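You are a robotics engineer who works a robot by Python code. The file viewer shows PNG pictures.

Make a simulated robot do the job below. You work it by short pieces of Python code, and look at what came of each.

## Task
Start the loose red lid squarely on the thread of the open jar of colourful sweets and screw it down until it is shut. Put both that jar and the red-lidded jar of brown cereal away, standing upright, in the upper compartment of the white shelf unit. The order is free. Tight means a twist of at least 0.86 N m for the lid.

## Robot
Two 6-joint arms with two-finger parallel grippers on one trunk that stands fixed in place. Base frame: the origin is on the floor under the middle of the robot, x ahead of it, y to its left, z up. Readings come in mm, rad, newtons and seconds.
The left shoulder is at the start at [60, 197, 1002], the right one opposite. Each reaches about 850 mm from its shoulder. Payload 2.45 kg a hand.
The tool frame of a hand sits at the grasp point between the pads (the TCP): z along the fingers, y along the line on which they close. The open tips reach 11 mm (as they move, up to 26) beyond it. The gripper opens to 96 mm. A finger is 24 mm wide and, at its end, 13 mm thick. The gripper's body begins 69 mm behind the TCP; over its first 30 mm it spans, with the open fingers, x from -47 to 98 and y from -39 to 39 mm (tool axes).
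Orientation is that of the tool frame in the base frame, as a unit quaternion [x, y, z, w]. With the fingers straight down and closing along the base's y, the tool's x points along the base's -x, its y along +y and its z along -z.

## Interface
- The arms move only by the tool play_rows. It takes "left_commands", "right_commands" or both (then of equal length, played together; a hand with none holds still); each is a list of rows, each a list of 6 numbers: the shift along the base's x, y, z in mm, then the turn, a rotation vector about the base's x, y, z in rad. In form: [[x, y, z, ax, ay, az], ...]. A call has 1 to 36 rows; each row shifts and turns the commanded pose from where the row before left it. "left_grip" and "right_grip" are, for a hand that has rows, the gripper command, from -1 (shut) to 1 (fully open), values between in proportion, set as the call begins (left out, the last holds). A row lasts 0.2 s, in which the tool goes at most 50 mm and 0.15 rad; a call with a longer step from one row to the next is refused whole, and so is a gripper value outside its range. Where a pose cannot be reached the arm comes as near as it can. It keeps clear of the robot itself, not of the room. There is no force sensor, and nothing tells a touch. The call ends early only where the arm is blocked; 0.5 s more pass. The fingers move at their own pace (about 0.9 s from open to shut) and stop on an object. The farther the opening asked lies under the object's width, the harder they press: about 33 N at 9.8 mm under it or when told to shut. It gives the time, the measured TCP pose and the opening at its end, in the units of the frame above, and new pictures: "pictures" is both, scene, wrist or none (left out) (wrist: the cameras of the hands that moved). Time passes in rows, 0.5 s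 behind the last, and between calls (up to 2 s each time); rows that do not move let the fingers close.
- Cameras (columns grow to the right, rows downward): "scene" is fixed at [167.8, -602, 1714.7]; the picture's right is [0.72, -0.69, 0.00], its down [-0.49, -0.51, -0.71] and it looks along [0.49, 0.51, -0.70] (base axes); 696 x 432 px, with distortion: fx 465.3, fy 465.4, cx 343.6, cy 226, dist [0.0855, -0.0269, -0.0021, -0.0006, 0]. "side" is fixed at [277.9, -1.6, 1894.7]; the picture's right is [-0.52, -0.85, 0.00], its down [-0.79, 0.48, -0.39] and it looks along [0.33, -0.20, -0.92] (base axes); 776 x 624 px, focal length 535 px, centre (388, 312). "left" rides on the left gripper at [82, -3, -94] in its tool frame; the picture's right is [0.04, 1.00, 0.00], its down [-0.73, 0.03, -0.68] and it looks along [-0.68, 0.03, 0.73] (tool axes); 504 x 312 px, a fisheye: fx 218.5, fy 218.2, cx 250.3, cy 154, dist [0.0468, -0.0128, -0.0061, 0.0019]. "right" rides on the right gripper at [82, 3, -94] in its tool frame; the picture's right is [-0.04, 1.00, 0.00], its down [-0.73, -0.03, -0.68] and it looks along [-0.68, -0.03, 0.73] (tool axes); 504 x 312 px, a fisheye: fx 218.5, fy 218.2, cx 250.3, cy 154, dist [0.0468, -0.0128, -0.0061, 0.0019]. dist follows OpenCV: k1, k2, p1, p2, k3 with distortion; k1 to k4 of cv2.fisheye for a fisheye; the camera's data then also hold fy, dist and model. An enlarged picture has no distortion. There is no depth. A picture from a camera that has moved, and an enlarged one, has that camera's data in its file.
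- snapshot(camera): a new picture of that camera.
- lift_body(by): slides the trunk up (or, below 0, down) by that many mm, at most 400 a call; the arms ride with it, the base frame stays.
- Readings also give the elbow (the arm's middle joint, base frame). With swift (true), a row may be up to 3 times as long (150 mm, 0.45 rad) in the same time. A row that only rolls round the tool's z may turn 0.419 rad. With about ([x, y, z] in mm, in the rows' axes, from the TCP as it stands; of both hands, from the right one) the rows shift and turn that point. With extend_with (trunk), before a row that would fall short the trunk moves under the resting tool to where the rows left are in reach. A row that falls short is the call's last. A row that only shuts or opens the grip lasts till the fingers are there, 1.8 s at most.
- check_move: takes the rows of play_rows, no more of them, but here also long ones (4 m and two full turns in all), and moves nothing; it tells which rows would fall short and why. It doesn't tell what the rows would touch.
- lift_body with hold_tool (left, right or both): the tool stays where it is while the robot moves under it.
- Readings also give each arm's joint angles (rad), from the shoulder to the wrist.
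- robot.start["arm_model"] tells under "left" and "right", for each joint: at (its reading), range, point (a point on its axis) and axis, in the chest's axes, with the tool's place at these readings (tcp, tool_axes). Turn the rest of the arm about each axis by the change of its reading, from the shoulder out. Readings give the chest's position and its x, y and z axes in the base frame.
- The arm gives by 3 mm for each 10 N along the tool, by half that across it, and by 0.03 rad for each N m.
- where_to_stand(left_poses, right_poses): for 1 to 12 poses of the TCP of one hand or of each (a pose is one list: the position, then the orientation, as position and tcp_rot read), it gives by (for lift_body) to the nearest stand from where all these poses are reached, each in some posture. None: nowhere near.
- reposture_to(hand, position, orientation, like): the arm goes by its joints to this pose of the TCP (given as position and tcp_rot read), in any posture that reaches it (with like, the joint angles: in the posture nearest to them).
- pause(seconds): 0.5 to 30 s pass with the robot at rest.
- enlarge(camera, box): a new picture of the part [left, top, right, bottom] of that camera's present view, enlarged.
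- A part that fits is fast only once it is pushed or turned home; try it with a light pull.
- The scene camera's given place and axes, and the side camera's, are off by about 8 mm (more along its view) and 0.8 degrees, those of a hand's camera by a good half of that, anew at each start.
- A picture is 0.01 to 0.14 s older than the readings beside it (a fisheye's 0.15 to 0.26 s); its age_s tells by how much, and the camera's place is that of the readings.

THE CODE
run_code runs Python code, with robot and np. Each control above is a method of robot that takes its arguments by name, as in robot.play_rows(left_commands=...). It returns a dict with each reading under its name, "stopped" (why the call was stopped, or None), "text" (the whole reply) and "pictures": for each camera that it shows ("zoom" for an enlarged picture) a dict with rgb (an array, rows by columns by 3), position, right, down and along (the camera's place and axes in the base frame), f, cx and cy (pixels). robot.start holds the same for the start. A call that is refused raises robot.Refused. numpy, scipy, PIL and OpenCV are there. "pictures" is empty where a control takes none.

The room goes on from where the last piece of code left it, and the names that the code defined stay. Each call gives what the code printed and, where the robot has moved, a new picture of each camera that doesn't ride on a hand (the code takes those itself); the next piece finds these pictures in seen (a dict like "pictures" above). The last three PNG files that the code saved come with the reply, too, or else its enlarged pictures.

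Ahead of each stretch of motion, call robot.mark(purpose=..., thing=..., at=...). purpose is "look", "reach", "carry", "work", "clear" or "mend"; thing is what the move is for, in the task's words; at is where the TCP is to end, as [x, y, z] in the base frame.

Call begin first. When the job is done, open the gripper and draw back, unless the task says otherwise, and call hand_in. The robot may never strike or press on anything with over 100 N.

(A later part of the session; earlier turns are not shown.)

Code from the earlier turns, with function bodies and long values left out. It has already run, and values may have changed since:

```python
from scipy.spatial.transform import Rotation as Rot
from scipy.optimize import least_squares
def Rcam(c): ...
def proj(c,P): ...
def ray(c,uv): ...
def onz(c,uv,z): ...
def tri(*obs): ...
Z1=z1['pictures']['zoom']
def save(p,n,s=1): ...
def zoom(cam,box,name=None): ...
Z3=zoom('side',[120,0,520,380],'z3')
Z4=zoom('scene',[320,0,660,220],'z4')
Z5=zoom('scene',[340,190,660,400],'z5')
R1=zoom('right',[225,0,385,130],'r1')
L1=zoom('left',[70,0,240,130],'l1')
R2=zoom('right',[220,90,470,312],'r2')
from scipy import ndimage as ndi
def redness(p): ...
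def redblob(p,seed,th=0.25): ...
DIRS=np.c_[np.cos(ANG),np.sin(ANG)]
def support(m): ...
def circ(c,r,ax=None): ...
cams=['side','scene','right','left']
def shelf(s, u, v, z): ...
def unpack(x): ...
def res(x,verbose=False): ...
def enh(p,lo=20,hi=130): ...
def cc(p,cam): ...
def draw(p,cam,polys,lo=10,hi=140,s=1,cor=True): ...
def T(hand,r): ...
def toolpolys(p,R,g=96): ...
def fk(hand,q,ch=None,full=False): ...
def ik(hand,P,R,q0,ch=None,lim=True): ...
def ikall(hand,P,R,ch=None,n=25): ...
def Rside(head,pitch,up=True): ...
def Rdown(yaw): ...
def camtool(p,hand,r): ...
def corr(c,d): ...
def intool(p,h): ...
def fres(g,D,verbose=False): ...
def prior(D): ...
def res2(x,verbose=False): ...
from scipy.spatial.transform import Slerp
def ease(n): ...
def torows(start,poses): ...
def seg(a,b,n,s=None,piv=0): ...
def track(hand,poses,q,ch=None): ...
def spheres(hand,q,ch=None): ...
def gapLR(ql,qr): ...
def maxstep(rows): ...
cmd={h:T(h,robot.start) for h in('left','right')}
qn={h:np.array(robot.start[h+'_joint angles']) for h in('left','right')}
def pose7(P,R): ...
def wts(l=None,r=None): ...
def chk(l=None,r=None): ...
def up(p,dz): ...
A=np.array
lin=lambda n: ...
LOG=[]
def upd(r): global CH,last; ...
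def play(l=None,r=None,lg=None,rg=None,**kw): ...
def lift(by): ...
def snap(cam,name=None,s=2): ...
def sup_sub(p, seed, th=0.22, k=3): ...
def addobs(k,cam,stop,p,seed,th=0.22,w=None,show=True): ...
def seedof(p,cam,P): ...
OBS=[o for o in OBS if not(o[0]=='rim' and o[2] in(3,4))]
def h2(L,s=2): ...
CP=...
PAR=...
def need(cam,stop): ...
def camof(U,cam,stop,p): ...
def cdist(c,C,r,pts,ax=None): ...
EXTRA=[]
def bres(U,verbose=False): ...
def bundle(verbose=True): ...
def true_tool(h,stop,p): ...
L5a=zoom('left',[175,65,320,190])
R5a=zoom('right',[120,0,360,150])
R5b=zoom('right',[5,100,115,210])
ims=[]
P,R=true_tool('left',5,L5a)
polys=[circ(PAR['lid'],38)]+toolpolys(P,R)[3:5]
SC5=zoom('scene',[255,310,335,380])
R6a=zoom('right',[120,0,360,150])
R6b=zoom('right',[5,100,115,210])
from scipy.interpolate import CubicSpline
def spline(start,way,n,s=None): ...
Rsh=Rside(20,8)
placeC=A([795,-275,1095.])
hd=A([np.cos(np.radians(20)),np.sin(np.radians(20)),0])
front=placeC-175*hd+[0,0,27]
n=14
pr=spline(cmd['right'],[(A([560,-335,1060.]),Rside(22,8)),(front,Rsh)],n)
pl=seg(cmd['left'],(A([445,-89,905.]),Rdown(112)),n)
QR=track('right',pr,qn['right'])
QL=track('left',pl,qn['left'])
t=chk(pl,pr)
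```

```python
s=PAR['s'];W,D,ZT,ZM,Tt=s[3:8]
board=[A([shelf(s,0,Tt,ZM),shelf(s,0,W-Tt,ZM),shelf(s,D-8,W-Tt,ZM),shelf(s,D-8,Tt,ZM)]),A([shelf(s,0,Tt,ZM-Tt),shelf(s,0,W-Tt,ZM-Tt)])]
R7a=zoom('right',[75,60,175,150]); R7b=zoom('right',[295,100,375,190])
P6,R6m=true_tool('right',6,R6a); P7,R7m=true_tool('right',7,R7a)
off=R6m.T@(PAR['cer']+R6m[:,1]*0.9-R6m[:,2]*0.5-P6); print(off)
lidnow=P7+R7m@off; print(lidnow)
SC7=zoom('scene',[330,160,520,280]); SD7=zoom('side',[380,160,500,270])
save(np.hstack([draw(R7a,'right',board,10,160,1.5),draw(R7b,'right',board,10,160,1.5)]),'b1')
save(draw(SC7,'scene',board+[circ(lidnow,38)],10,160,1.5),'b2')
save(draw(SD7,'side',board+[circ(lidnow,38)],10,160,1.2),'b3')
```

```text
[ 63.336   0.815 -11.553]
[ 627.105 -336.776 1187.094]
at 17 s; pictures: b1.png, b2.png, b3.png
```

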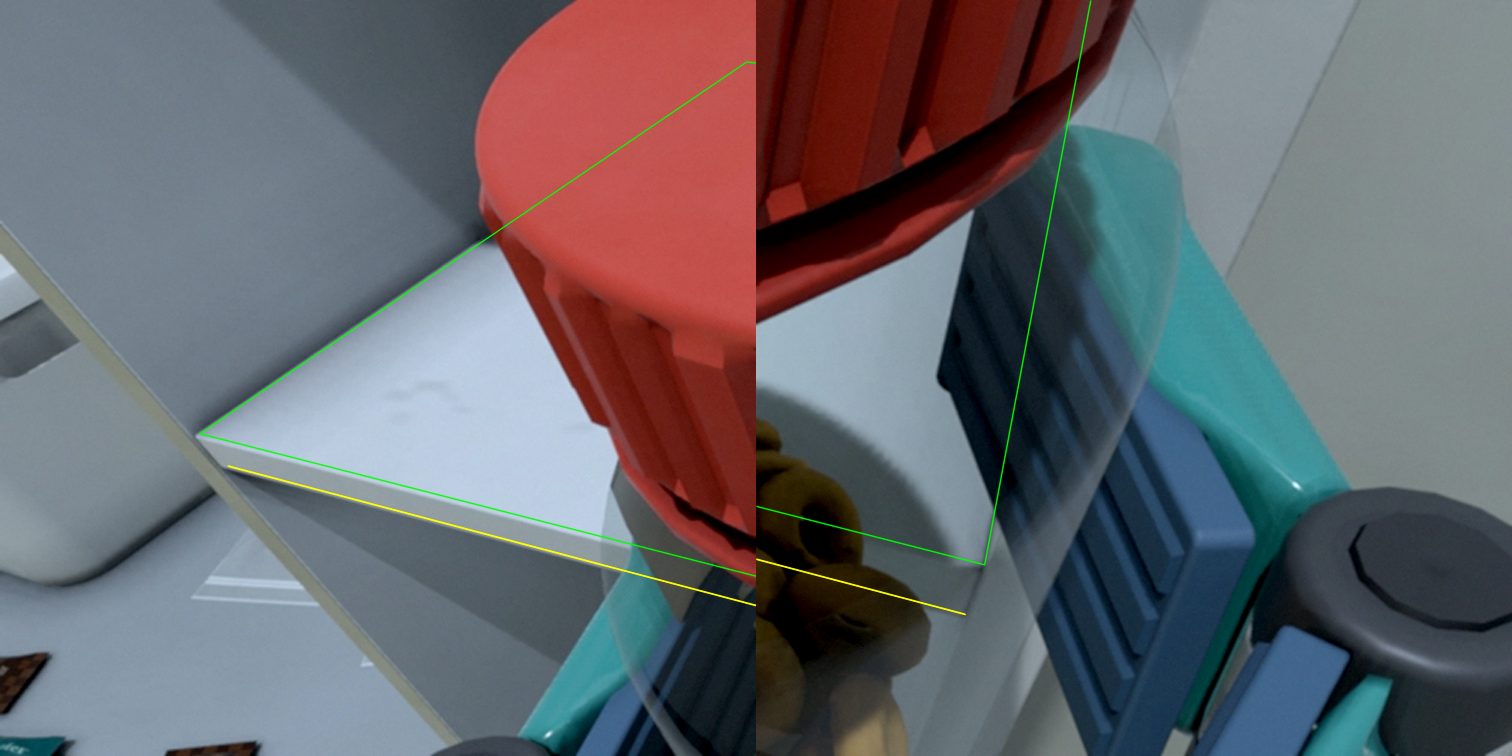

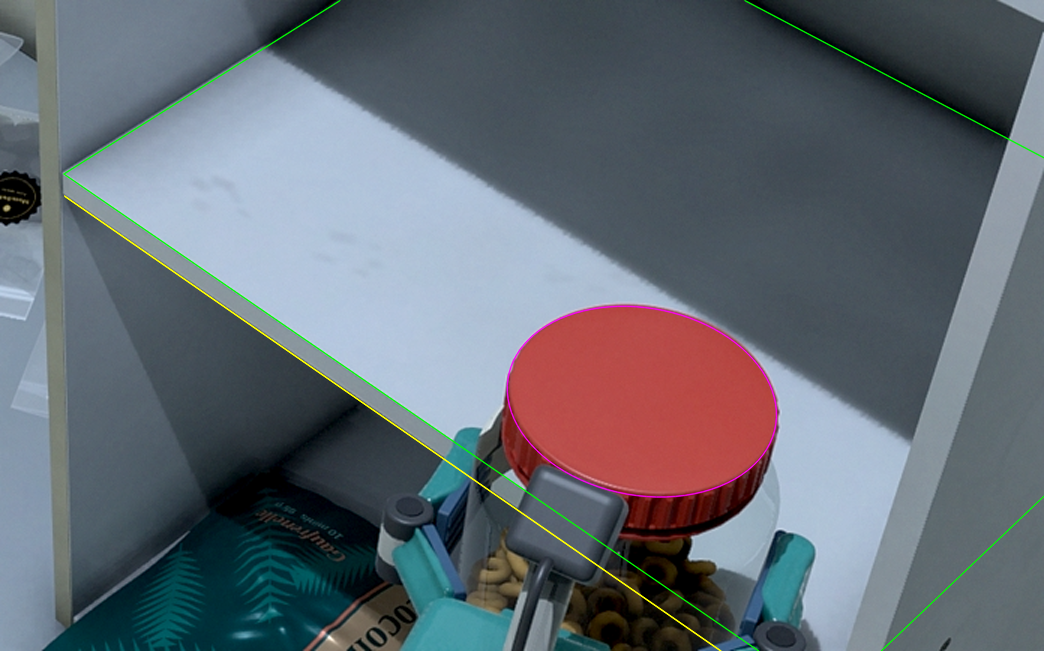

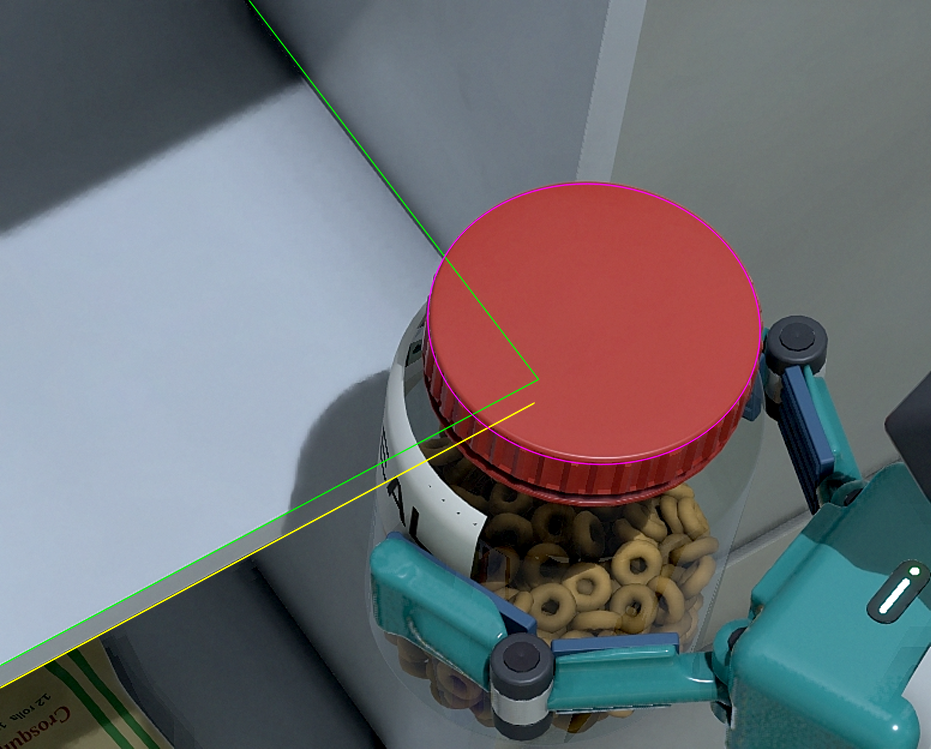

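```python
placeC=A([795,-268,1094.6])
robot.mark(purpose='carry',thing='jar of brown cereal',at=[795,-268,1095])
pr=spline(cmd['right'],[(A([690,-297,1121.]),Rsh),(A([772,-272,1114.]),Rsh),(placeC+[0,0,6],Rsh)],11)
pr+=[(placeC+[0,0,2.5],Rsh),(placeC,Rsh)]
QR=track('right',pr,qn['right'])
for (P,R),q in zip(pr,QR): print(P.round(),(P+R@A([0,65,-34])).round(),q.round(2))
t=chk(r=pr); print(t)
if t.startswith('every'):
    o=play(r=pr); R8=snap('right','r8'); SC8=zoom('scene',[400,120,540,260]); save(enh(SC8),'b1',1.5)
```

```text
[ 634. -332. 1122.] [ 625. -405. 1127.] [0.34 0.22 0.   1.67 1.6  0.6  1.02 0.  ]
[ 646. -324. 1121.] [ 636. -396. 1126.] [0.31 0.25 0.   1.65 1.61 0.57 1.01 0.  ]
[ 663. -312. 1121.] [ 654. -385. 1126.] [0.27 0.29 0.   1.6  1.63 0.54 1.02 0.  ]
[ 681. -302. 1121.] [ 672. -374. 1126.] [0.24 0.34 0.   1.55 1.62 0.5  1.03 0.  ]
[ 700. -292. 1121.] [ 691. -365. 1126.] [0.21 0.39 0.   1.47 1.6  0.48 1.07 0.  ]
[ 720. -285. 1122.] [ 711. -358. 1127.] [0.19 0.45 0.   1.39 1.55 0.45 1.13 0.  ]
[ 740. -279. 1122.] [ 731. -352. 1126.] [0.17 0.51 0.   1.29 1.48 0.44 1.21 0.  ]
[ 760. -274. 1118.] [ 751. -347. 1123.] [0.15 0.58 0.   1.19 1.41 0.43 1.29 0.  ]
[ 779. -271. 1111.] [ 770. -343. 1115.] [0.15 0.65 0.   1.09 1.35 0.43 1.36 0.  ]
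[ 791. -269. 1103.] [ 782. -341. 1108.] [0.14 0.7  0.   1.03 1.32 0.43 1.39 0.  ]
[ 795. -268. 1101.] [ 786. -341. 1105.] [0.14 0.72 0.   1.01 1.31 0.43 1.4  0.  ]
[ 795. -268. 1097.] [ 786. -341. 1102.] [0.15 0.72 0.   1.02 1.33 0.43 1.38 0.  ]
[ 795. -268. 1095.] [ 786. -341. 1099.] [0.15 0.72 0.   1.02 1.35 0.43 1.36 0.  ]
every row is in reach
t 20.3 stopped None chest [  0.3   1.  950.3]
left [446.2 -89.2 907.8] err [ 1.2 -0.2  2.8] rot err [-1.  3. -2.] gap 76.9 q [-0.709  0.771  0.     1.449 -0.284  1.169  2.803]
right [ 792.9 -269.5 1096.4] err [-2.1 -1.5  1.8] rot err [-2. -2. -3.] gap 88.4 q [0.147 0.707 0.    1.04  1.361 0.424 1.347]
at 20 s; pictures: scene, side, r8.png, b1.png
```

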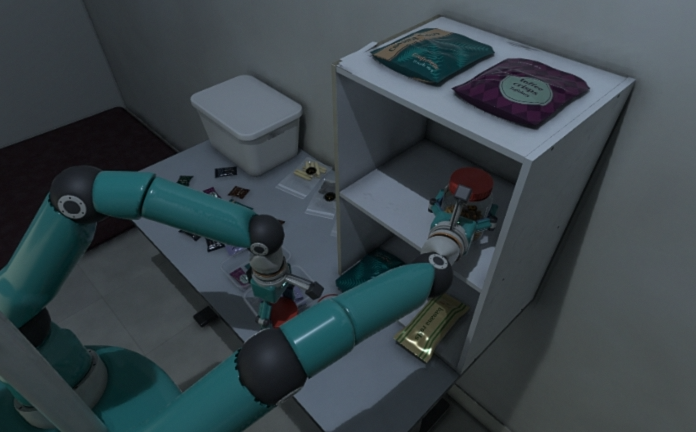

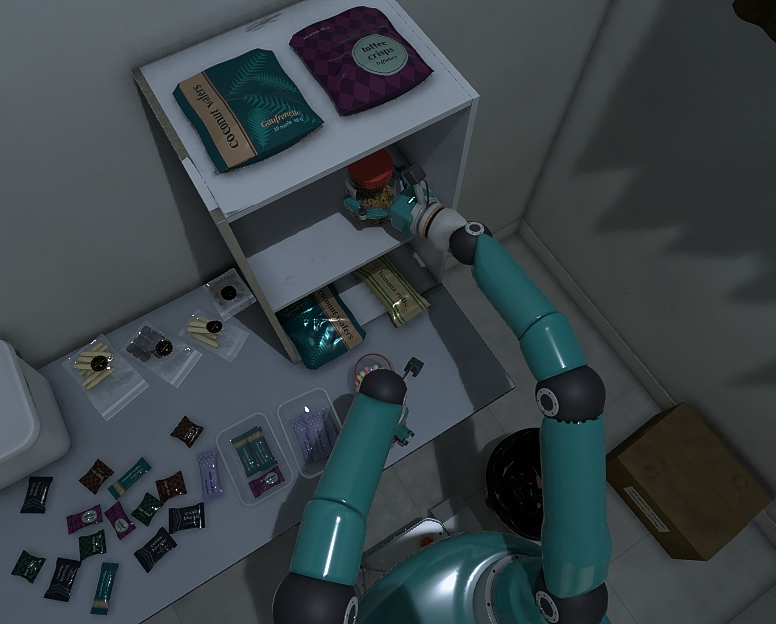

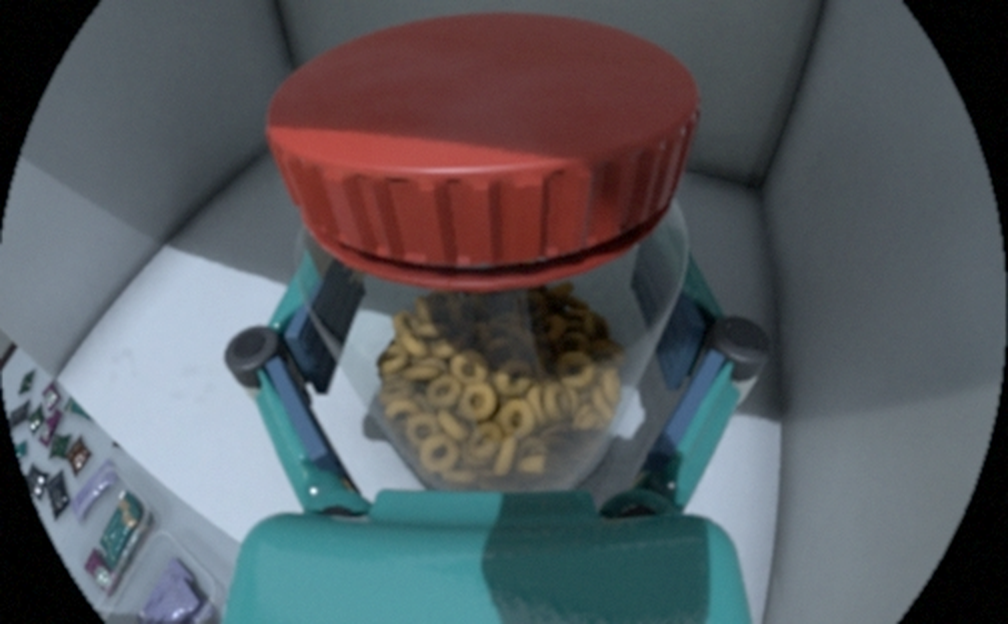

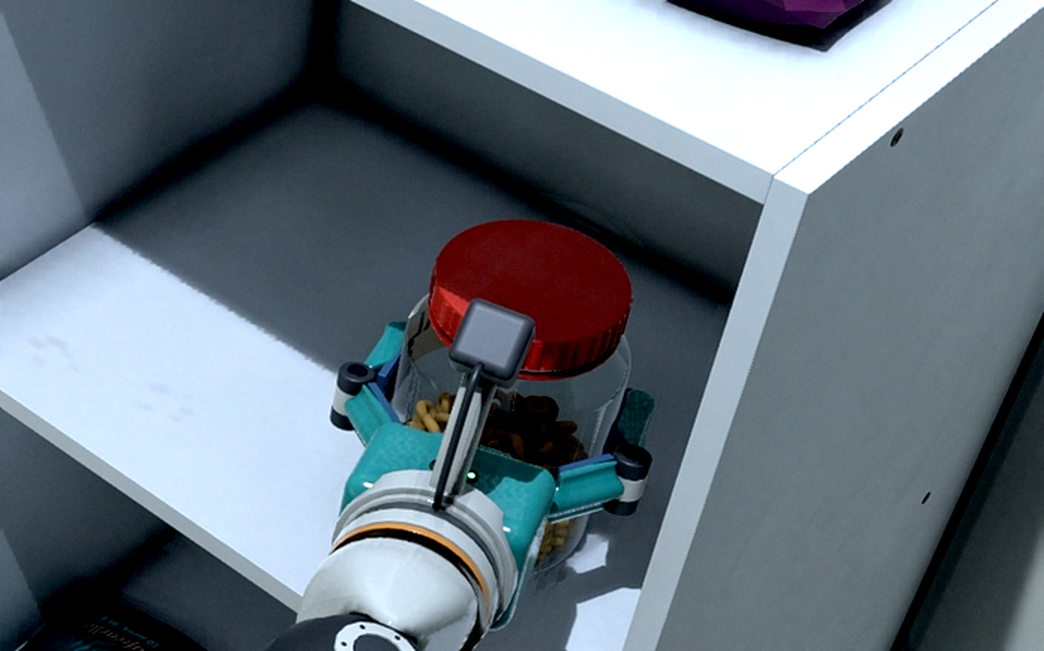

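```python
Rk=Rside(56,3); Pk=np.r_[PAR['rim'][:2],792.5]; preK=(Pk-85*Rk[:,2],Rk)
out1=[(placeC-hd*d,Rsh) for d in(4,14,30,50)]
way=[(placeC-hd*78+[0,3,0],Rsh),(A([645,-312,1088.]),Rside(22,8)),(A([585,-315,1010.]),Rside(30,7)),(A([540,-285,890.]),Rside(45,5)),(A([516,-232,815.]),Rside(54,3)),preK]
n=17; v=np.minimum(1,np.minimum(0.72+0.14*np.arange(n),(n-np.arange(n)-0.4)/4)); s=np.cumsum(v)/v.sum()
pr=out1+spline(out1[-1],way,n,s)
QR=track('right',pr,qn['right'])
for (P,R),q in zip(pr,QR):
    tips=A([P+R@A([0,y,12]) for y in(-60,60)])
    print(P.round(),(P+R@A([0,69,-37])).round(),tips[:,0].max().round(),q.round(2),gapLR(qn['left'],q)[0].round(), (np.hypot(tips[:,0]-562,tips[:,1]+130)-45).min().round())
print(maxstep(torows(cmd['right'],pr)),chk(r=pr))
```

```text
[ 791. -269. 1095.] [ 780. -347. 1100.] 823.0 [0.15 0.71 0.   1.05 1.38 0.43 1.33 0.  ] 116.0 189.0
[ 782. -273. 1095.] [ 771. -350. 1100.] 814.0 [0.16 0.67 0.   1.11 1.43 0.43 1.27 0.  ] 121.0 181.0
[ 767. -278. 1095.] [ 756. -356. 1100.] 798.0 [0.17 0.62 0.   1.2  1.51 0.44 1.18 0.  ] 129.0 169.0
[ 748. -285. 1095.] [ 737. -362. 1100.] 780.0 [0.19 0.56 0.   1.3  1.58 0.46 1.09 0.  ] 134.0 155.0
[ 723. -291. 1095.] [ 712. -369. 1100.] 754.0 [0.22 0.48 0.   1.42 1.66 0.48 0.99 0.  ] 141.0 137.0
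[ 692. -300. 1095.] [ 682. -377. 1100.] 725.0 [0.25 0.4  0.   1.54 1.69 0.53 0.94 0.  ] 146.0 117.0
[ 659. -309. 1092.] [ 650. -386. 1098.] 692.0 [0.3  0.32 0.   1.66 1.71 0.59 0.89 0.  ] 135.0 101.0
[ 631. -315. 1080.] [ 625. -393. 1085.] 666.0 [0.36 0.27 0.   1.76 1.72 0.68 0.84 0.  ] 113.0 92.0
[ 609. -317. 1056.] [ 607. -395. 1061.] 646.0 [0.42 0.27 0.   1.84 1.72 0.78 0.76 0.  ] 94.0 87.0
[ 593. -316. 1027.] [ 594. -395. 1032.] 632.0 [0.48 0.29 0.   1.9  1.72 0.87 0.68 0.  ] 79.0 84.0
[ 580. -314.  997.] [ 584. -392. 1002.] 621.0 [0.53 0.34 0.   1.94 1.7  0.96 0.6  0.  ] 72.0 81.0
[ 568. -309.  969.] [ 578. -387.  973.] 612.0 [0.57 0.39 0.   1.95 1.66 1.04 0.54 0.  ] 74.0 79.0
[ 558. -303.  942.] [ 572. -380.  945.] 605.0 [0.6  0.46 0.   1.96 1.62 1.1  0.49 0.  ] 80.0 77.0
[ 549. -295.  915.] [ 567. -370.  918.] 598.0 [0.63 0.52 0.   1.96 1.58 1.15 0.43 0.  ] 90.0 75.0
[ 539. -284.  888.] [ 562. -359.  891.] 590.0 [0.65 0.59 0.   1.95 1.53 1.19 0.38 0.  ] 104.0 73.0
[ 530. -271.  861.] [ 556. -345.  864.] 582.0 [0.66 0.67 0.   1.95 1.5  1.23 0.31 0.  ] 122.0 70.0
[ 521. -254.  836.] [ 552. -326.  838.] 575.0 [0.66 0.74 0.   1.95 1.48 1.25 0.25 0.  ] 123.0 66.0
[ 516. -234.  817.] [ 550. -305.  819.] 572.0 [0.65 0.8  0.   1.94 1.46 1.25 0.2  0.  ] 118.0 60.0
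[ 515. -216.  805.] [ 550. -286.  807.] 571.0 [0.62 0.84 0.   1.95 1.48 1.25 0.16 0.  ] 115.0 54.0
[ 515. -205.  799.] [ 551. -274.  801.] 571.0 [0.6  0.86 0.   1.96 1.49 1.24 0.14 0.  ] 114.0 50.0
[ 515. -200.  797.] [ 551. -269.  799.] 571.0 [0.6  0.87 0.   1.96 1.5  1.24 0.13 0.  ] 113.0 49.0
(np.float64(34.771375893250784), np.float64(0.060562832517944094)) every row is in reach
at 20 s; pictures: scene, side
```

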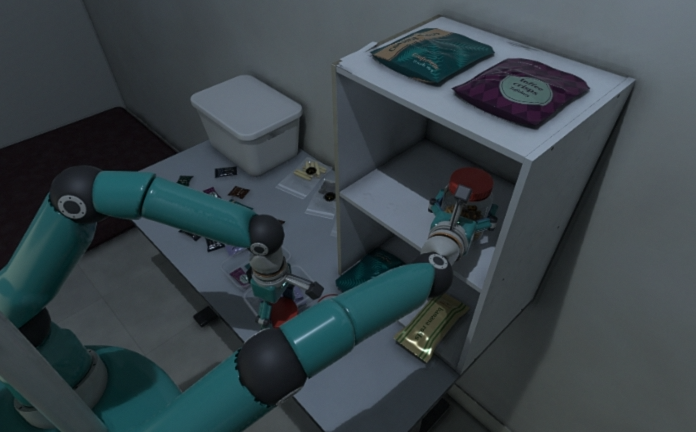

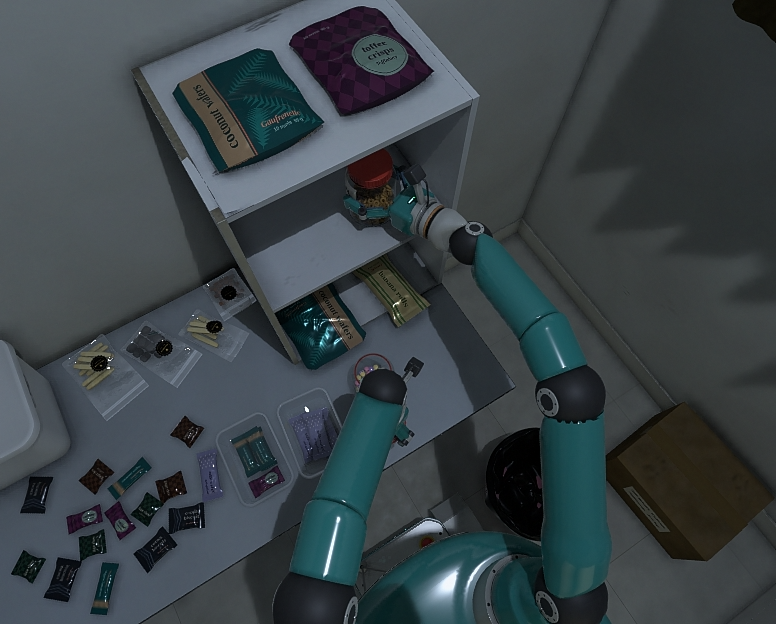

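```python
robot.mark(purpose='clear',thing='jar of brown cereal',at=[659,-309,1092])
o=play(r=[cmd['right']],rg=1); R9=snap('right','r9')
if o['right_finger_gap']>94:
    o=play(r=pr[:7]); R10=snap('right','r10')
    if not o['stopped']:
        robot.mark(purpose='reach',thing='open jar of colourful sweets',at=[562,-130,793])
        pr2=spline(cmd['right'],[(A([605,-317,1045.]),Rside(27,7.5))]+way[3:],15)
        print(maxstep(torows(cmd['right'],pr2)),min(gapLR(qn['left'],q)[0] for q in track('right',pr2,qn['right'])))
        o=play(r=pr2); st11=last; R11=snap('right','r11')
```

```text
t 21.1 stopped None chest [  0.3   1.1 950.4]
left [446.2 -89.2 907.8] err [ 1.2 -0.2  2.8] rot err [-1.  3. -2.] gap 76.9 q [-0.709  0.771  0.     1.449 -0.284  1.169  2.805]
right [ 792.9 -268.5 1094.9] err [-2.1 -0.5  0.3] rot err [-1. -3.  2.] gap 96.1 q [0.145 0.709 0.    1.04  1.361 0.422 1.349]
t 23.1 stopped None chest [  0.6   1.1 950.3]
left [446.5 -89.2 907.7] err [ 1.5 -0.2  2.7] rot err [-1.  3. -2.] gap 76.9 q [-0.709  0.771  0.     1.449 -0.284  1.169  2.805]
right [ 656.2 -310.1 1092.2] err [-2.6 -1.4 -0.2] rot err [ 0.  2. -1.] gap 96.1 q [0.302 0.302 0.    1.672 1.709 0.593 0.894]
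(np.float64(32.04820192523837), np.float64(0.05676467923628026)) 72.71424756517274
t 26.4 stopped None chest [  0.2   1.1 950.4]
left [446.1 -89.2 907.9] err [ 1.1 -0.2  2.9] rot err [ 0. -0. -2.] gap 76.9 q [-0.709  0.771  0.     1.449 -0.284  1.169  2.805]
right [ 512.6 -199.3  798.6] err [-1.9  0.8  1.7] rot err [ 3. -1. -3.] gap 96.1 q [0.597 0.852 0.    1.979 1.501 1.239 0.122]
at 27 s; pictures: scene, side, r9.png, r10.png, r11.png
```

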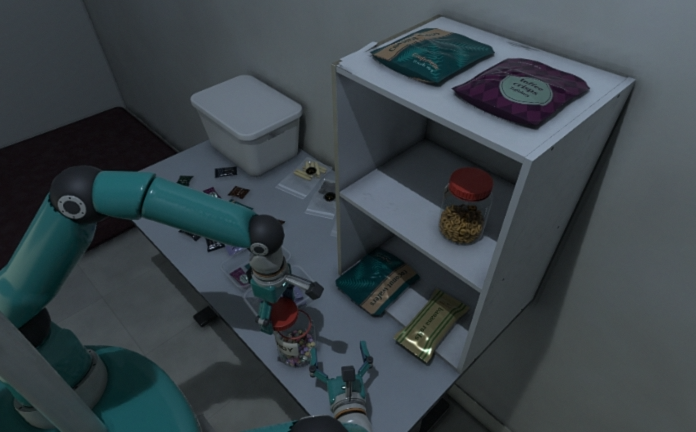

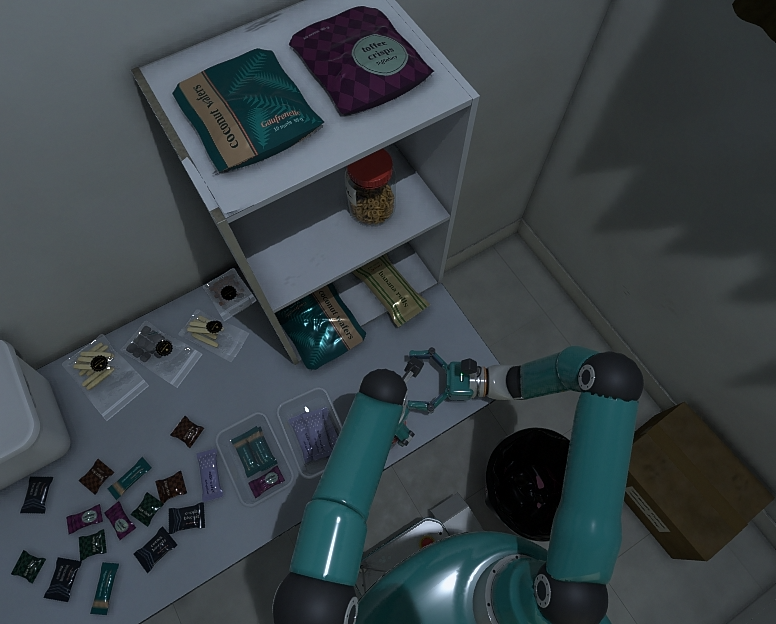

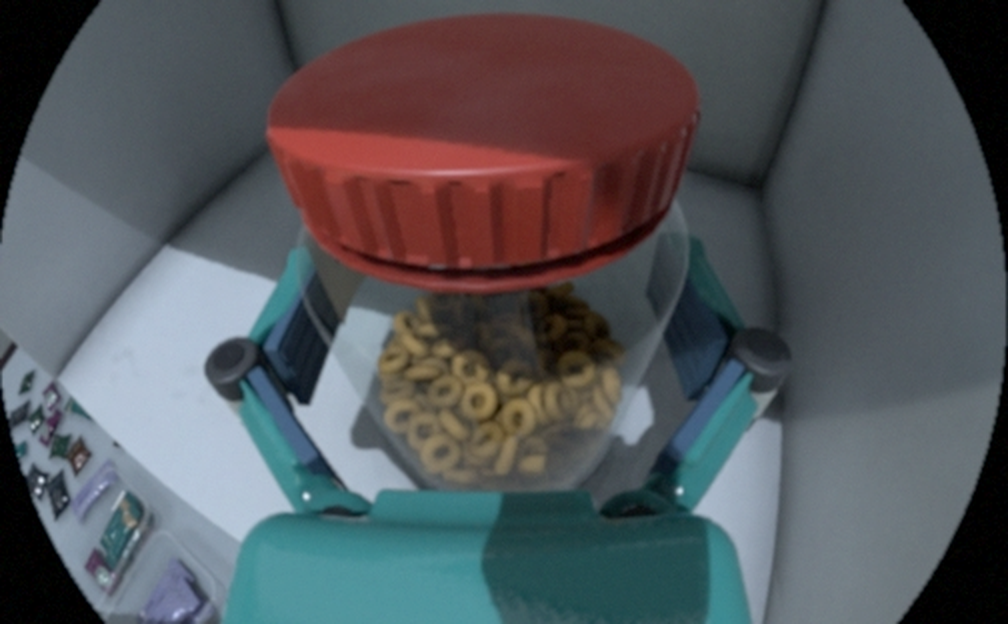

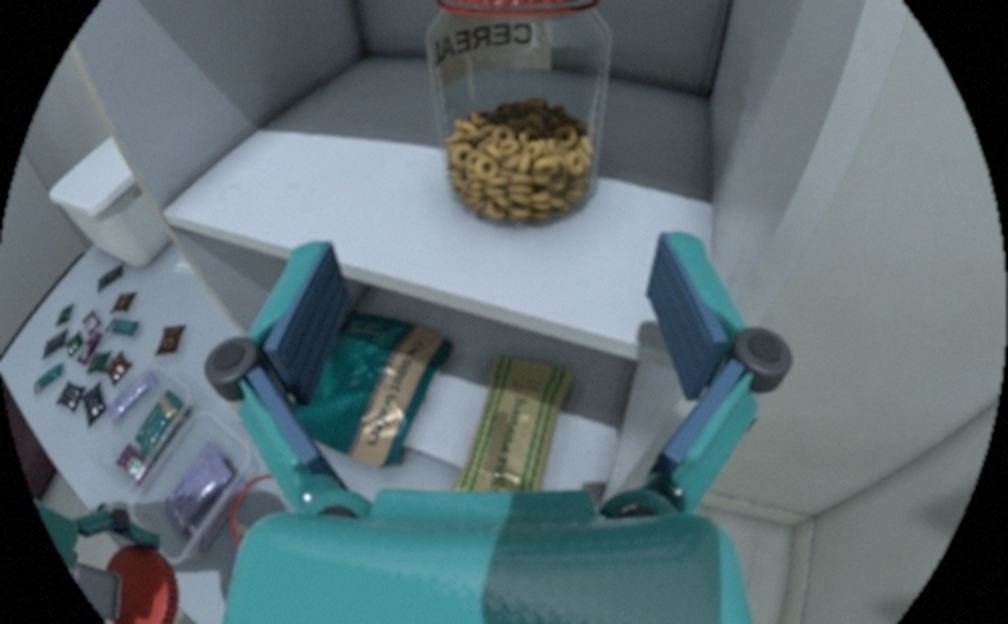

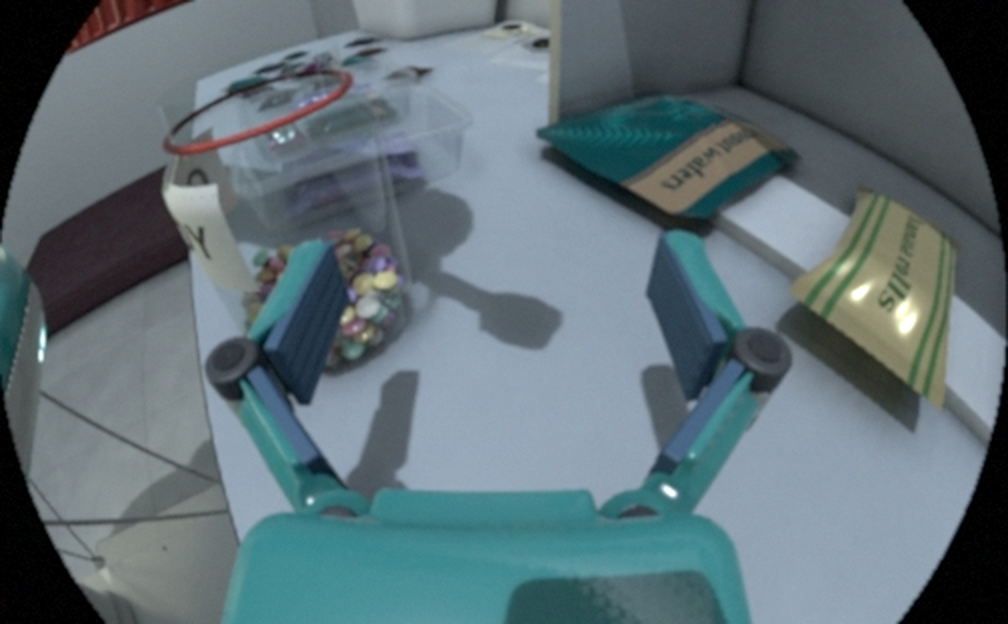

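```python
R11a=zoom('right',[65,15,225,200]); L11=snap('left','l11'); SC11=zoom('scene',[235,270,385,400])
save(enh(R11a,10,160),'b1',2); save(enh(SC11,10,140),'b2',1.5)
Q=track('right',pr2,np.array(LOG[-2]['right_joint angles']))
print('planned clearance to old jar place',[round(float((np.hypot(np.maximum(np.hypot(sp[:,0]-562,sp[:,1]+130)-45,0),np.maximum(sp[:,2]-860,0))-sp[:,3]).min())) for sp in (spheres('right',q) for q in Q)])
```

```text
planned clearance to old jar place [233, 222, 205, 184, 163, 140, 117, 96, 78, 67, 62, 55, 46, 40, 38]
at 27 s; pictures: l11.png, b1.png, b2.png
```

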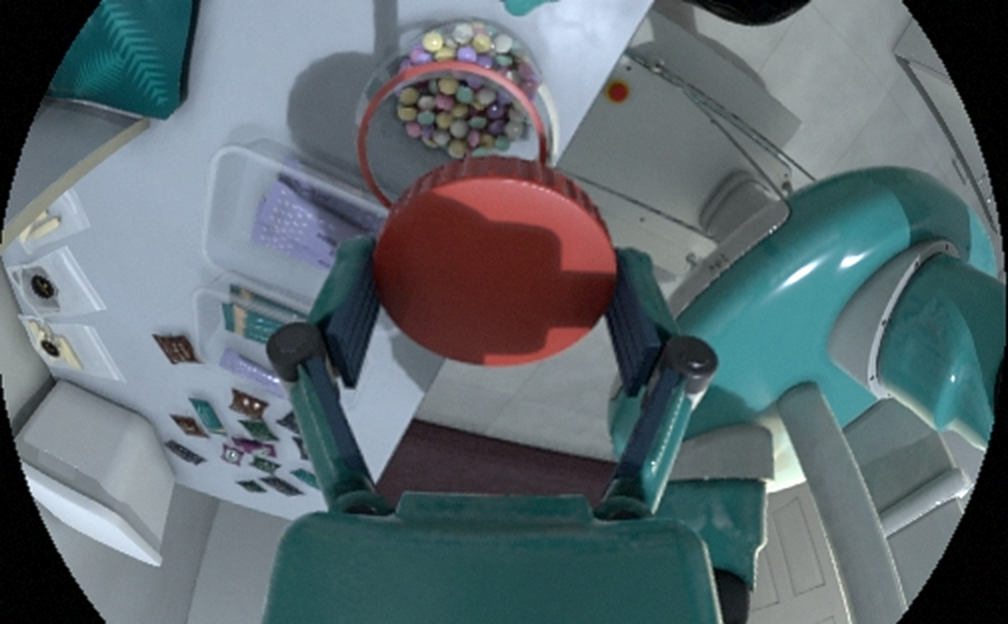

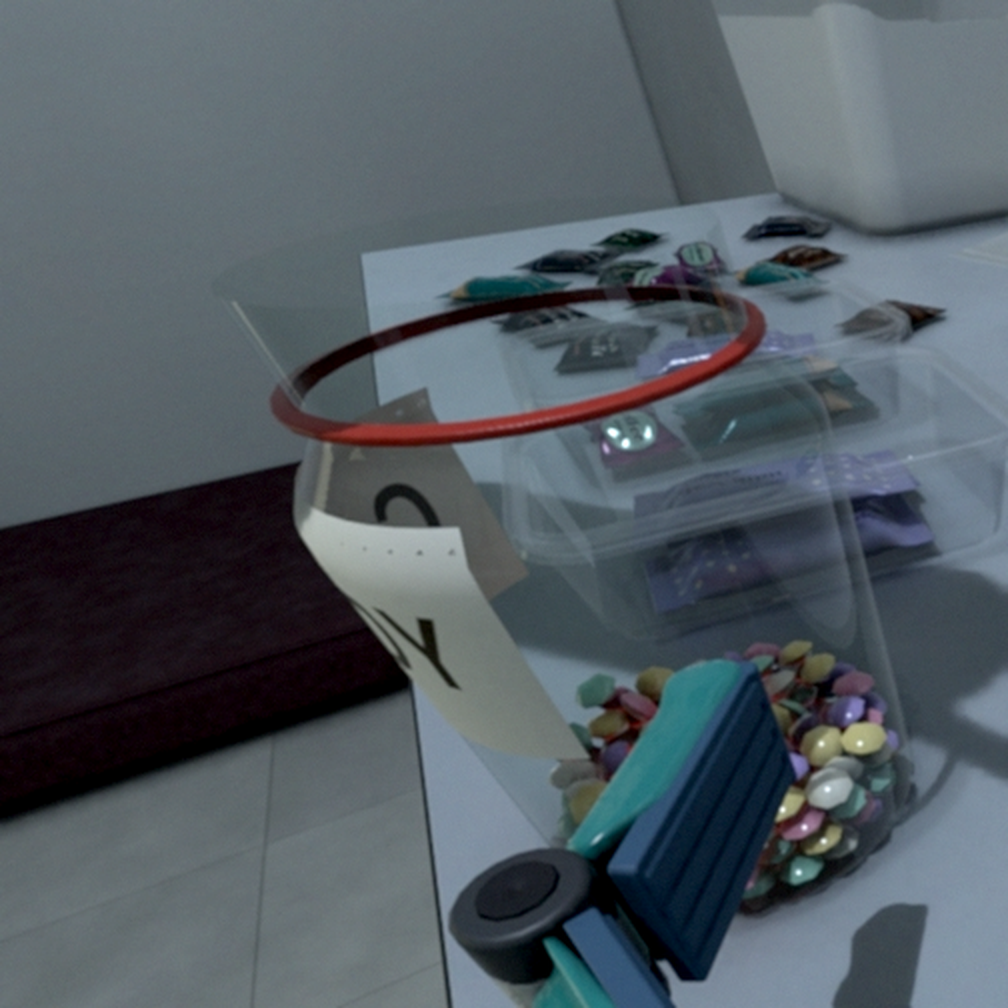

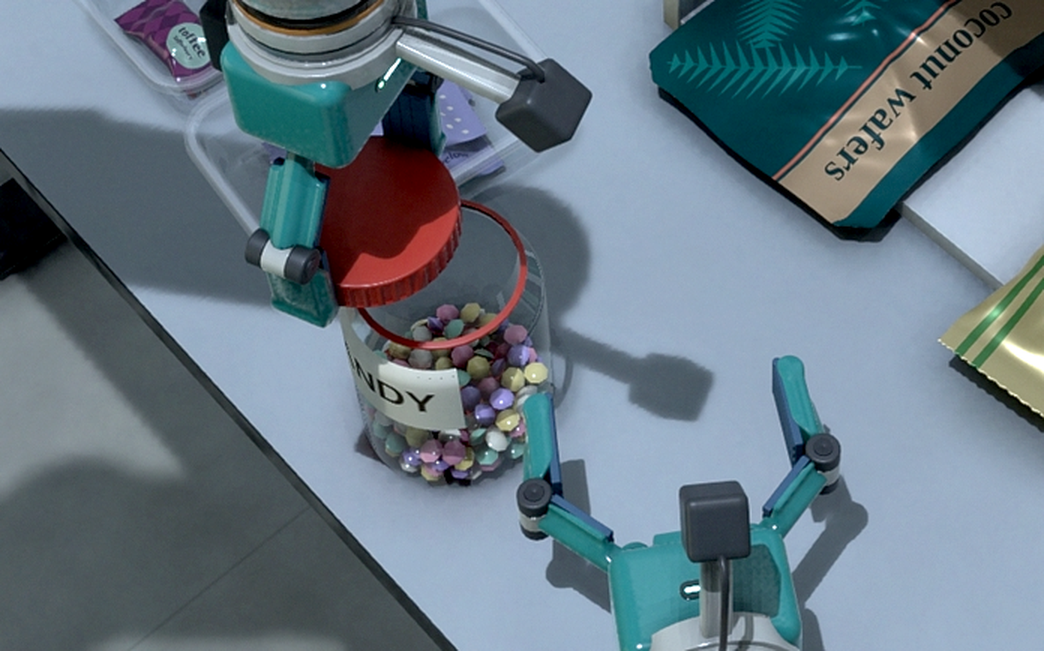

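```python
L11a=zoom('left',[165,15,295,115])
def ringpts(p,C0,cam_c,rad=37.2,n=72,win=12,th=0.2):
    # centre of the red band along normals of a predicted circle
    rn=redness(p); a=p['rgb'].astype(float); rn=np.where(np.abs(a[...,1]-a[...,2])<0.2*a[...,0]+3,rn,0)
    t=np.linspace(0,2*np.pi,n,endpoint=False); uv=proj(cam_c,C0+np.c_[rad*np.cos(t),rad*np.sin(t),0*t]); out=[]
    for i in range(n):
        tg=uv[(i+1)%n]-uv[i-1]; nr=A([tg[1],-tg[0]])/np.linalg.norm(tg); k=np.arange(-win,win+.1,0.5)
        q=uv[i]+k[:,None]*nr
        if q.min()<1 or q[:,0].max()>rn.shape[1]-2 or q[:,1].max()>rn.shape[0]-2: continue
        v=ndi.map_coordinates(rn,[q[:,1],q[:,0]],order=1)>th
        l,m=ndi.label(v)
        if m!=1 or v[0] or v[-1] or v.sum()<4: continue
        out.append(q[v].mean(0))
    return A(out)
cR=camof(PAR,'right',11,R11a); cS=camof(PAR,'scene',11,SC11); cL=camof(PAR,'left',11,L11a)
pR=h2([(280,402),(340,434),(450,431),(560,414),(680,382),(745,346),(755,322),(700,297),(600,294),(480,310),(370,341)])
f=least_squares(lambda x:cdist(cR,x,37.2,pR),[465,-108,841]); print('right only',f.x,np.abs(f.fun).max())
C0=f.x
pL=ringpts(L11a,C0,cL,win=16); pS=ringpts(SC11,C0,cS,win=7); pR=ringpts(R11a,C0,cR,win=9)
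for nm,c,p in(('L',cL,pL),('S',cS,pS),('R',cR,pR)):
    f=least_squares(lambda x:cdist(c,np.r_[x,841.2],37.2,p),C0[:2],loss='soft_l1'); g=least_squares(lambda x:cdist(c,x,37.2,p),C0,loss='soft_l1'); print(nm,len(p),f.x,np.std(f.fun),g.x,np.std(g.fun))
PAR['rim2']=C0.copy(); need('left',11); need('right',11)
def ex11(U,v):
    return np.concatenate([cdist(camof(U,cam,11,p),U['rim2'],U['geo'][3],pts)/s for cam,p,pts,s in(('left',L11a,pL,2.),('scene',SC11,pS,1.5),('right',R11a,pR,1.5))]+[[(U['rim2'][2]-U['rim'][2])/0.2]])
EXTRA.append(ex11); bundle(False)
P,R=true_tool('right',11,R11a); print('jar in right tool',R.T@(np.r_[PAR['rim2'][:2],795]-P),P-cmd['right'][0])
P,R=true_tool('left',11,L11a); print('left',P,P-cmd['left'][0])
```

```text
right only [472.179 -97.584 839.133] 1.4598141734052617
L 46 [471.434 -98.41 ] 1.164832384933918 [471.61  -97.978 839.182] 0.6893351852484407
S 41 [472.819 -99.889] 0.5363546914896896 [478.532 -91.458 825.132] 0.18722055419727462
R 54 [ 472.111 -103.758] 2.0803710482296807 [472.552 -95.446 838.495] 0.8401124591290837

lid [461.225 -98.975 743.966] +- [0.6 0.5 0.8]
cer [ 525.266 -298.821  860.021] +- [0.6 0.5 0.7]
rim [ 561.374 -129.587  841.376] +- [0.6 0.5 0.7]
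geo [38.184 37.869 15.504 37.118 19.882] +- [0.1 0.2 0.3 0.1 0.3]
s [ 697.026 -400.392   -0.003  398.974  301.896 1322.401 1029.527   12.121] +- [1.4 1.2 0.  1.6 2.2 1.3 2.1 0.9]
zt [728.472] +- [0.8]
tc [ 395.296 -398.16 ] +- [1.1 1.1]
g [ 10.929   6.808 -35.174  12.857  59.687 -39.16   19.176  15.06  -70.511] +- [0.3 0.8 0.7 3.1 2.8 2.8 3.7 0.9 1.8]
dside [-0.686  1.617 -0.848 -0.005 -0.006  0.001] +- 
dscene [-0.848  0.329  4.158 -0.005 -0.013  0.011] +- 
dright [ 2.049  4.278  1.578  0.    -0.    -0.003] +- 
dleft [ 0.752 -0.669 -7.83   0.003  0.007 -0.003] +- 
nright0 [-0.089  0.649  0.128 -0.002  0.    -0.   ] +- 
nleft0 [ 0.21   0.464  0.397 -0.002  0.001  0.   ] +- 
nright3 [ 0.065 -0.647  0.348  0.001 -0.001  0.001] +- 
nleft3 [ 0.113 -0.171 -0.178  0.001 -0.     0.   ] +- 
nright4 [-0.034 -0.193  0.85  -0.     0.001 -0.002] +- 
nleft4 [ 0.745 -1.751 -0.249  0.001  0.001  0.   ] +- 
nleft5 [ 0.087  0.669 -0.636 -0.     0.     0.   ] +- 
nright5 [-0.74   1.066  0.233 -0.001 -0.    -0.   ] +- 
rim2 [472.182 -99.541 841.265] +- [0.6 0.6 0.7]
nleft11 [-0.018 -0.241 -1.234  0.    -0.    -0.   ] +- 
nright11 [ 0.587 -0.047 -1.266  0.003 -0.002  0.002] +- 
jar in right tool [ -2.165 -91.108  60.06 ] [-0.618 -0.202  2.97 ]
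left [448.505 -89.761 908.479] [ 3.505 -0.761  3.479]
at 27 s; pictures: 204_zoom.png
```

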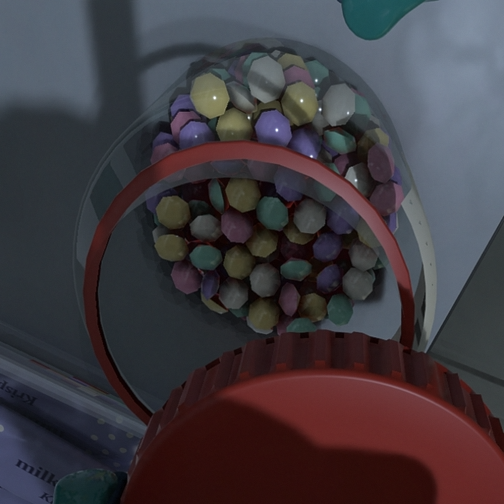

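```python
import inspect
_b=bres
src='''
def bres(U,verbose=False):
    r=[prior({c:U['d'+c] for c in cams}),fres(U['g'],{c:U['d'+c] for c in cams})*0.7]
    for k in U:
        if k.startswith('nleft') or k.startswith('nright'): r.append(U[k]/A([.8,.8,.8,.002,.002,.002]))
    rt,rb,h,rr,dr=U['geo']; zt=U['zt'][0]
    for k,cam,stop,p,sv,w0 in OBS:
        c=camof(U,cam,stop,p); q=U[k]; sc=((q-c['position'])@c['along'])/c['f']
        if k.startswith('rim'):
            e=((proj(c,circ(q,U['ro'][0]))@DIRS.T).max(0)-sv)*sc; w=w0*0.7
        else:
            top=(proj(c,circ(q-[0,0,0.8],rt))@DIRS.T).max(0); bot=(proj(c,circ(q-[0,0,h],rb))@DIRS.T).max(0)
            e=(np.maximum(top,bot)-sv)*sc; w=w0*np.where(top>=bot,1,1.0 if (k=='lid' and stop>=4) else 0)
        r.append(e*w/(0.9 if stop<4 else 0.45))
    for k,cam,stop,p,pts in CP:
        c=camof(U,cam,stop,p)
        C,rad={'ringmid':(U['rim'],rr),'cerbot':(U['cer']-[0,0,h],rb),'cerring':(U['cer']-[0,0,dr],rr+0.5)}[k]
        r.append(cdist(c,C,rad,pts)/1.2)
    r.append([(U['lid'][2]-h-zt)/0.3])
    s=U['s'];W,D,ZT,ZM,Tt=s[3:8]
    pts=[(shelf(s,0,0,ZT),[('side',Z3,(650,157)),('scene',Z4,(436,316))]),
         (shelf(s,0,W,ZT),[('side',Z3,(217,367)),('scene',Z4,(38,124)),('right',R2,(381,295))]),
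         (shelf(s,D,W,ZT),[('side',Z3,(79,114)),('scene',Z4,(252,28))]),
         (shelf(s,D,0,ZT),[('scene',Z4,(632,160))]),
         (shelf(s,0,Tt,ZT),[('side',Z3,(638,163)),('scene',Z4,(422,308))]),
         (shelf(s,0,0,zt),[('side',Z3,(590,464))]),
         (shelf(s,0,W,zt),[('side',Z3,(347,599))]),
         (shelf(s,0,Tt,ZM),[('side',Z3,(601,354)),('scene',Z5,(318,206))]),
         (shelf(s,0,W-Tt,ZM),[('side',Z3,(312,508))]),
         (np.r_[U['tc'],zt],[('side',Z1,(741,317)),('right',R1,(27,150)),('left',L1,(120,168))])]
    for P,obs in pts:
        for cam,p,uv in obs: r.append((proj(camof(U,cam,0,p),P)[0]-uv)/1.5)
    for f in EXTRA: r.append(f(U,verbose))
    return np.concatenate([np.ravel(x) for x in r])
'''
exec(src); PAR['ro']=A([38.2]); bundle(False)
P,R=true_tool('right',11,R11a); print('jar in right tool',R.T@(np.r_[PAR['rim2'][:2],795]-P),P-cmd['right'][0])
P,R=true_tool('left',11,L11a); print('left',P,P-cmd['left'][0])
for P in((472,-99,864),(468,-97,864),(464,-95,864),(460,-93,864),(456,-91,864),(456,-91,885)):
    print(P,chk(l=seg(cmd['left'],(A(P,float),Rdown(112)),2))[:110])
```

```text
lid [461.659 -99.068 744.183] +- [0.6 0.5 0.8]
cer [ 525.367 -298.789  860.357] +- [0.6 0.5 0.7]
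rim [ 561.616 -129.683  841.219] +- [0.6 0.5 0.7]
geo [38.128 37.904 15.519 36.639 20.164] +- [0.1 0.2 0.3 0.2 0.3]
s [ 696.293 -400.658   -0.004  398.999  301.963 1322.292 1030.162   12.173] +- [1.4 1.3 0.  1.7 2.3 1.3 2.2 1. ]
zt [728.653] +- [0.9]
tc [ 395.583 -397.936] +- [1.1 1.1]
g [ 10.959   7.555 -34.384  13.     59.645 -38.45   19.674  14.973 -69.9  ] +- [0.3 0.9 0.8 3.1 2.7 2.8 3.7 0.9 1.8]
dside [ 0.033  2.769 -0.47  -0.004 -0.007  0.002] +- 
dscene [-0.808  1.497  4.858 -0.004 -0.013  0.011] +- 
dright [ 2.009  3.582  2.061 -0.001 -0.    -0.003] +- 
dleft [ 0.834 -1.406 -7.285  0.001  0.006 -0.003] +- 
nright0 [-0.135  0.593  0.02  -0.002  0.    -0.   ] +- 
nleft0 [ 0.31   0.414  0.209 -0.002  0.001  0.   ] +- 
nright3 [ 0.113 -0.521  0.366  0.    -0.001  0.001] +- 
nleft3 [ 0.144 -0.107 -0.205  0.    -0.     0.   ] +- 
nright4 [ 0.051 -0.364  0.849 -0.     0.001 -0.003] +- 
nleft4 [ 0.566 -1.259 -0.314  0.001  0.001  0.   ] +- 
nleft5 [-0.107  1.184 -0.793 -0.001 -0.     0.   ] +- 
nright5 [-0.721  1.377 -0.074 -0.001 -0.    -0.   ] +- 
rim2 [ 472.519 -100.248  841.189] +- [0.6 0.6 0.7]
nleft11 [-0.175 -1.061 -0.289  0.001 -0.    -0.   ] +- 
nright11 [ 0.294 -0.024 -0.594  0.003 -0.002  0.002] +- 
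ro [38.327] +- [0.2]
jar in right tool [ -1.763 -90.088  59.184] [-0.621  0.382  2.514]
left [448.643 -89.688 907.203] [ 3.643 -0.688  2.203]
(472, -99, 864) every row is in reach
(468, -97, 864) every row is in reach
(464, -95, 864) every row is in reach
(460, -93, 864) every row is in reach
(456, -91, 864) every row is in reach
(456, -91, 885) every row is in reach
at 27 s; pictures: scene, side
```

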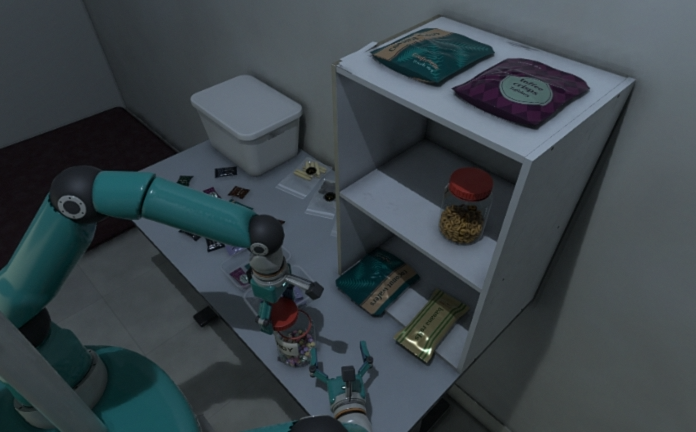

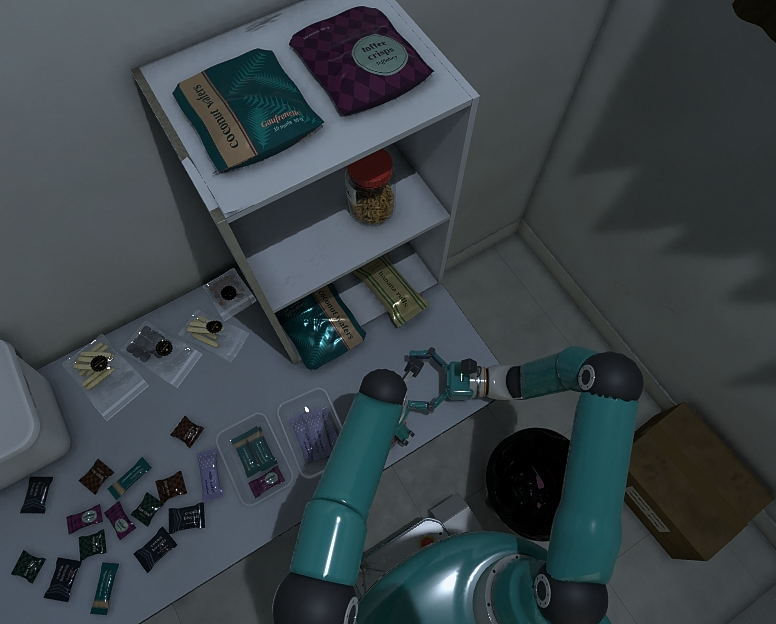

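```python
for P in((471,-100,860),(471,-100,880),(471,-100,895),(473,-102,860),(473,-102,880),(475,-104,862),(478,-106,862)):
    print(P,chk(l=seg(cmd['left'],(A(P,float),Rdown(112)),2))[:110])
J=PAR['rim2'].copy(); offR=A([-1.0,0.2,1.5])
Rk=Rside(64,3); Pk=np.r_[J[:2],793.5]-offR; preK=(Pk-52*Rk[:,2],Rk)
h0=cmd['right'][1][:,2]
way=[(A([492,-203,796.]),Rside(59,3)),(A([458,-183,796.]),Rside(62,3)),(Pk-66*Rk[:,2]+A([1.8,-0.9,0]),Rk),preK]
pr=spline(cmd['right'],way,9)
def fingerclr(P,R,J):
    pts=A([[x,s*y,z] for s in(-1,1) for x in(-12,12) for y,z in((48,11),(61,11),(48,-10),(48,-35),(69,-37))])@R.T+P
    return (np.hypot(pts[:,0]-J[0],pts[:,1]-J[1])-45.3).min()
QR=track('right',pr,qn['right'])
for (P,R),q in zip(pr,QR): print(P.round(),round(fingerclr(P+offR,R,J),1),q.round(2),gapLR(qn['left'],q)[0].round())
print(chk(r=pr+[(Pk,Rk)]),track('right',[(Pk,Rk)],QR[-1][:7]))
```

```text
(471, -100, 860) every row is in reach
(471, -100, 880) every row is in reach
(471, -100, 895) every row is in reach
(473, -102, 860) every row is in reach
(473, -102, 880) every row is in reach
(475, -104, 862) left hand would fall short: row 2 (row 2: the arm would meet the robot's body; short by 6.0 mm and 0.0 rad; no
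(478, -106, 862) left hand would fall short: row 2 (row 2: the arm would meet the robot's body; short by 12.0 mm and 0.0 rad; n
[ 511. -201.  797.] 12.3 [0.6  0.86 0.   1.96 1.48 1.24 0.13 0.  ] 112.0
[ 500. -203.  796.] 17.9 [0.62 0.86 0.   1.97 1.44 1.25 0.13 0.  ] 109.0
[ 487. -202.  796.] 23.6 [0.64 0.85 0.   1.99 1.4  1.25 0.13 0.  ] 104.0
[ 475. -197.  796.] 26.1 [0.65 0.84 0.   2.03 1.38 1.25 0.1  0.  ] 98.0
[ 463. -188.  796.] 26.6 [0.65 0.84 0.   2.07 1.38 1.25 0.07 0.  ] 92.0
[ 452. -177.  796.] 27.8 [0.64 0.84 0.   2.11 1.38 1.24 0.03 0.  ] 87.0
[ 446. -164.  796.] 27.0 [0.62 0.84 0.   2.14 1.38 1.23 0.01 0.  ] 83.0
[ 449. -151.  795.] 20.3 [ 0.59  0.85  0.    2.15  1.42  1.22 -0.01  0.  ] 81.0
[ 451. -147.  795.] 17.4 [ 0.58  0.86  0.    2.15  1.43  1.22 -0.02  0.  ] 81.0
every row is in reach [[ 0.437  0.914  0.     2.131  1.584  1.202 -0.058  0.   ]]
at 27 s; pictures: scene, side
```

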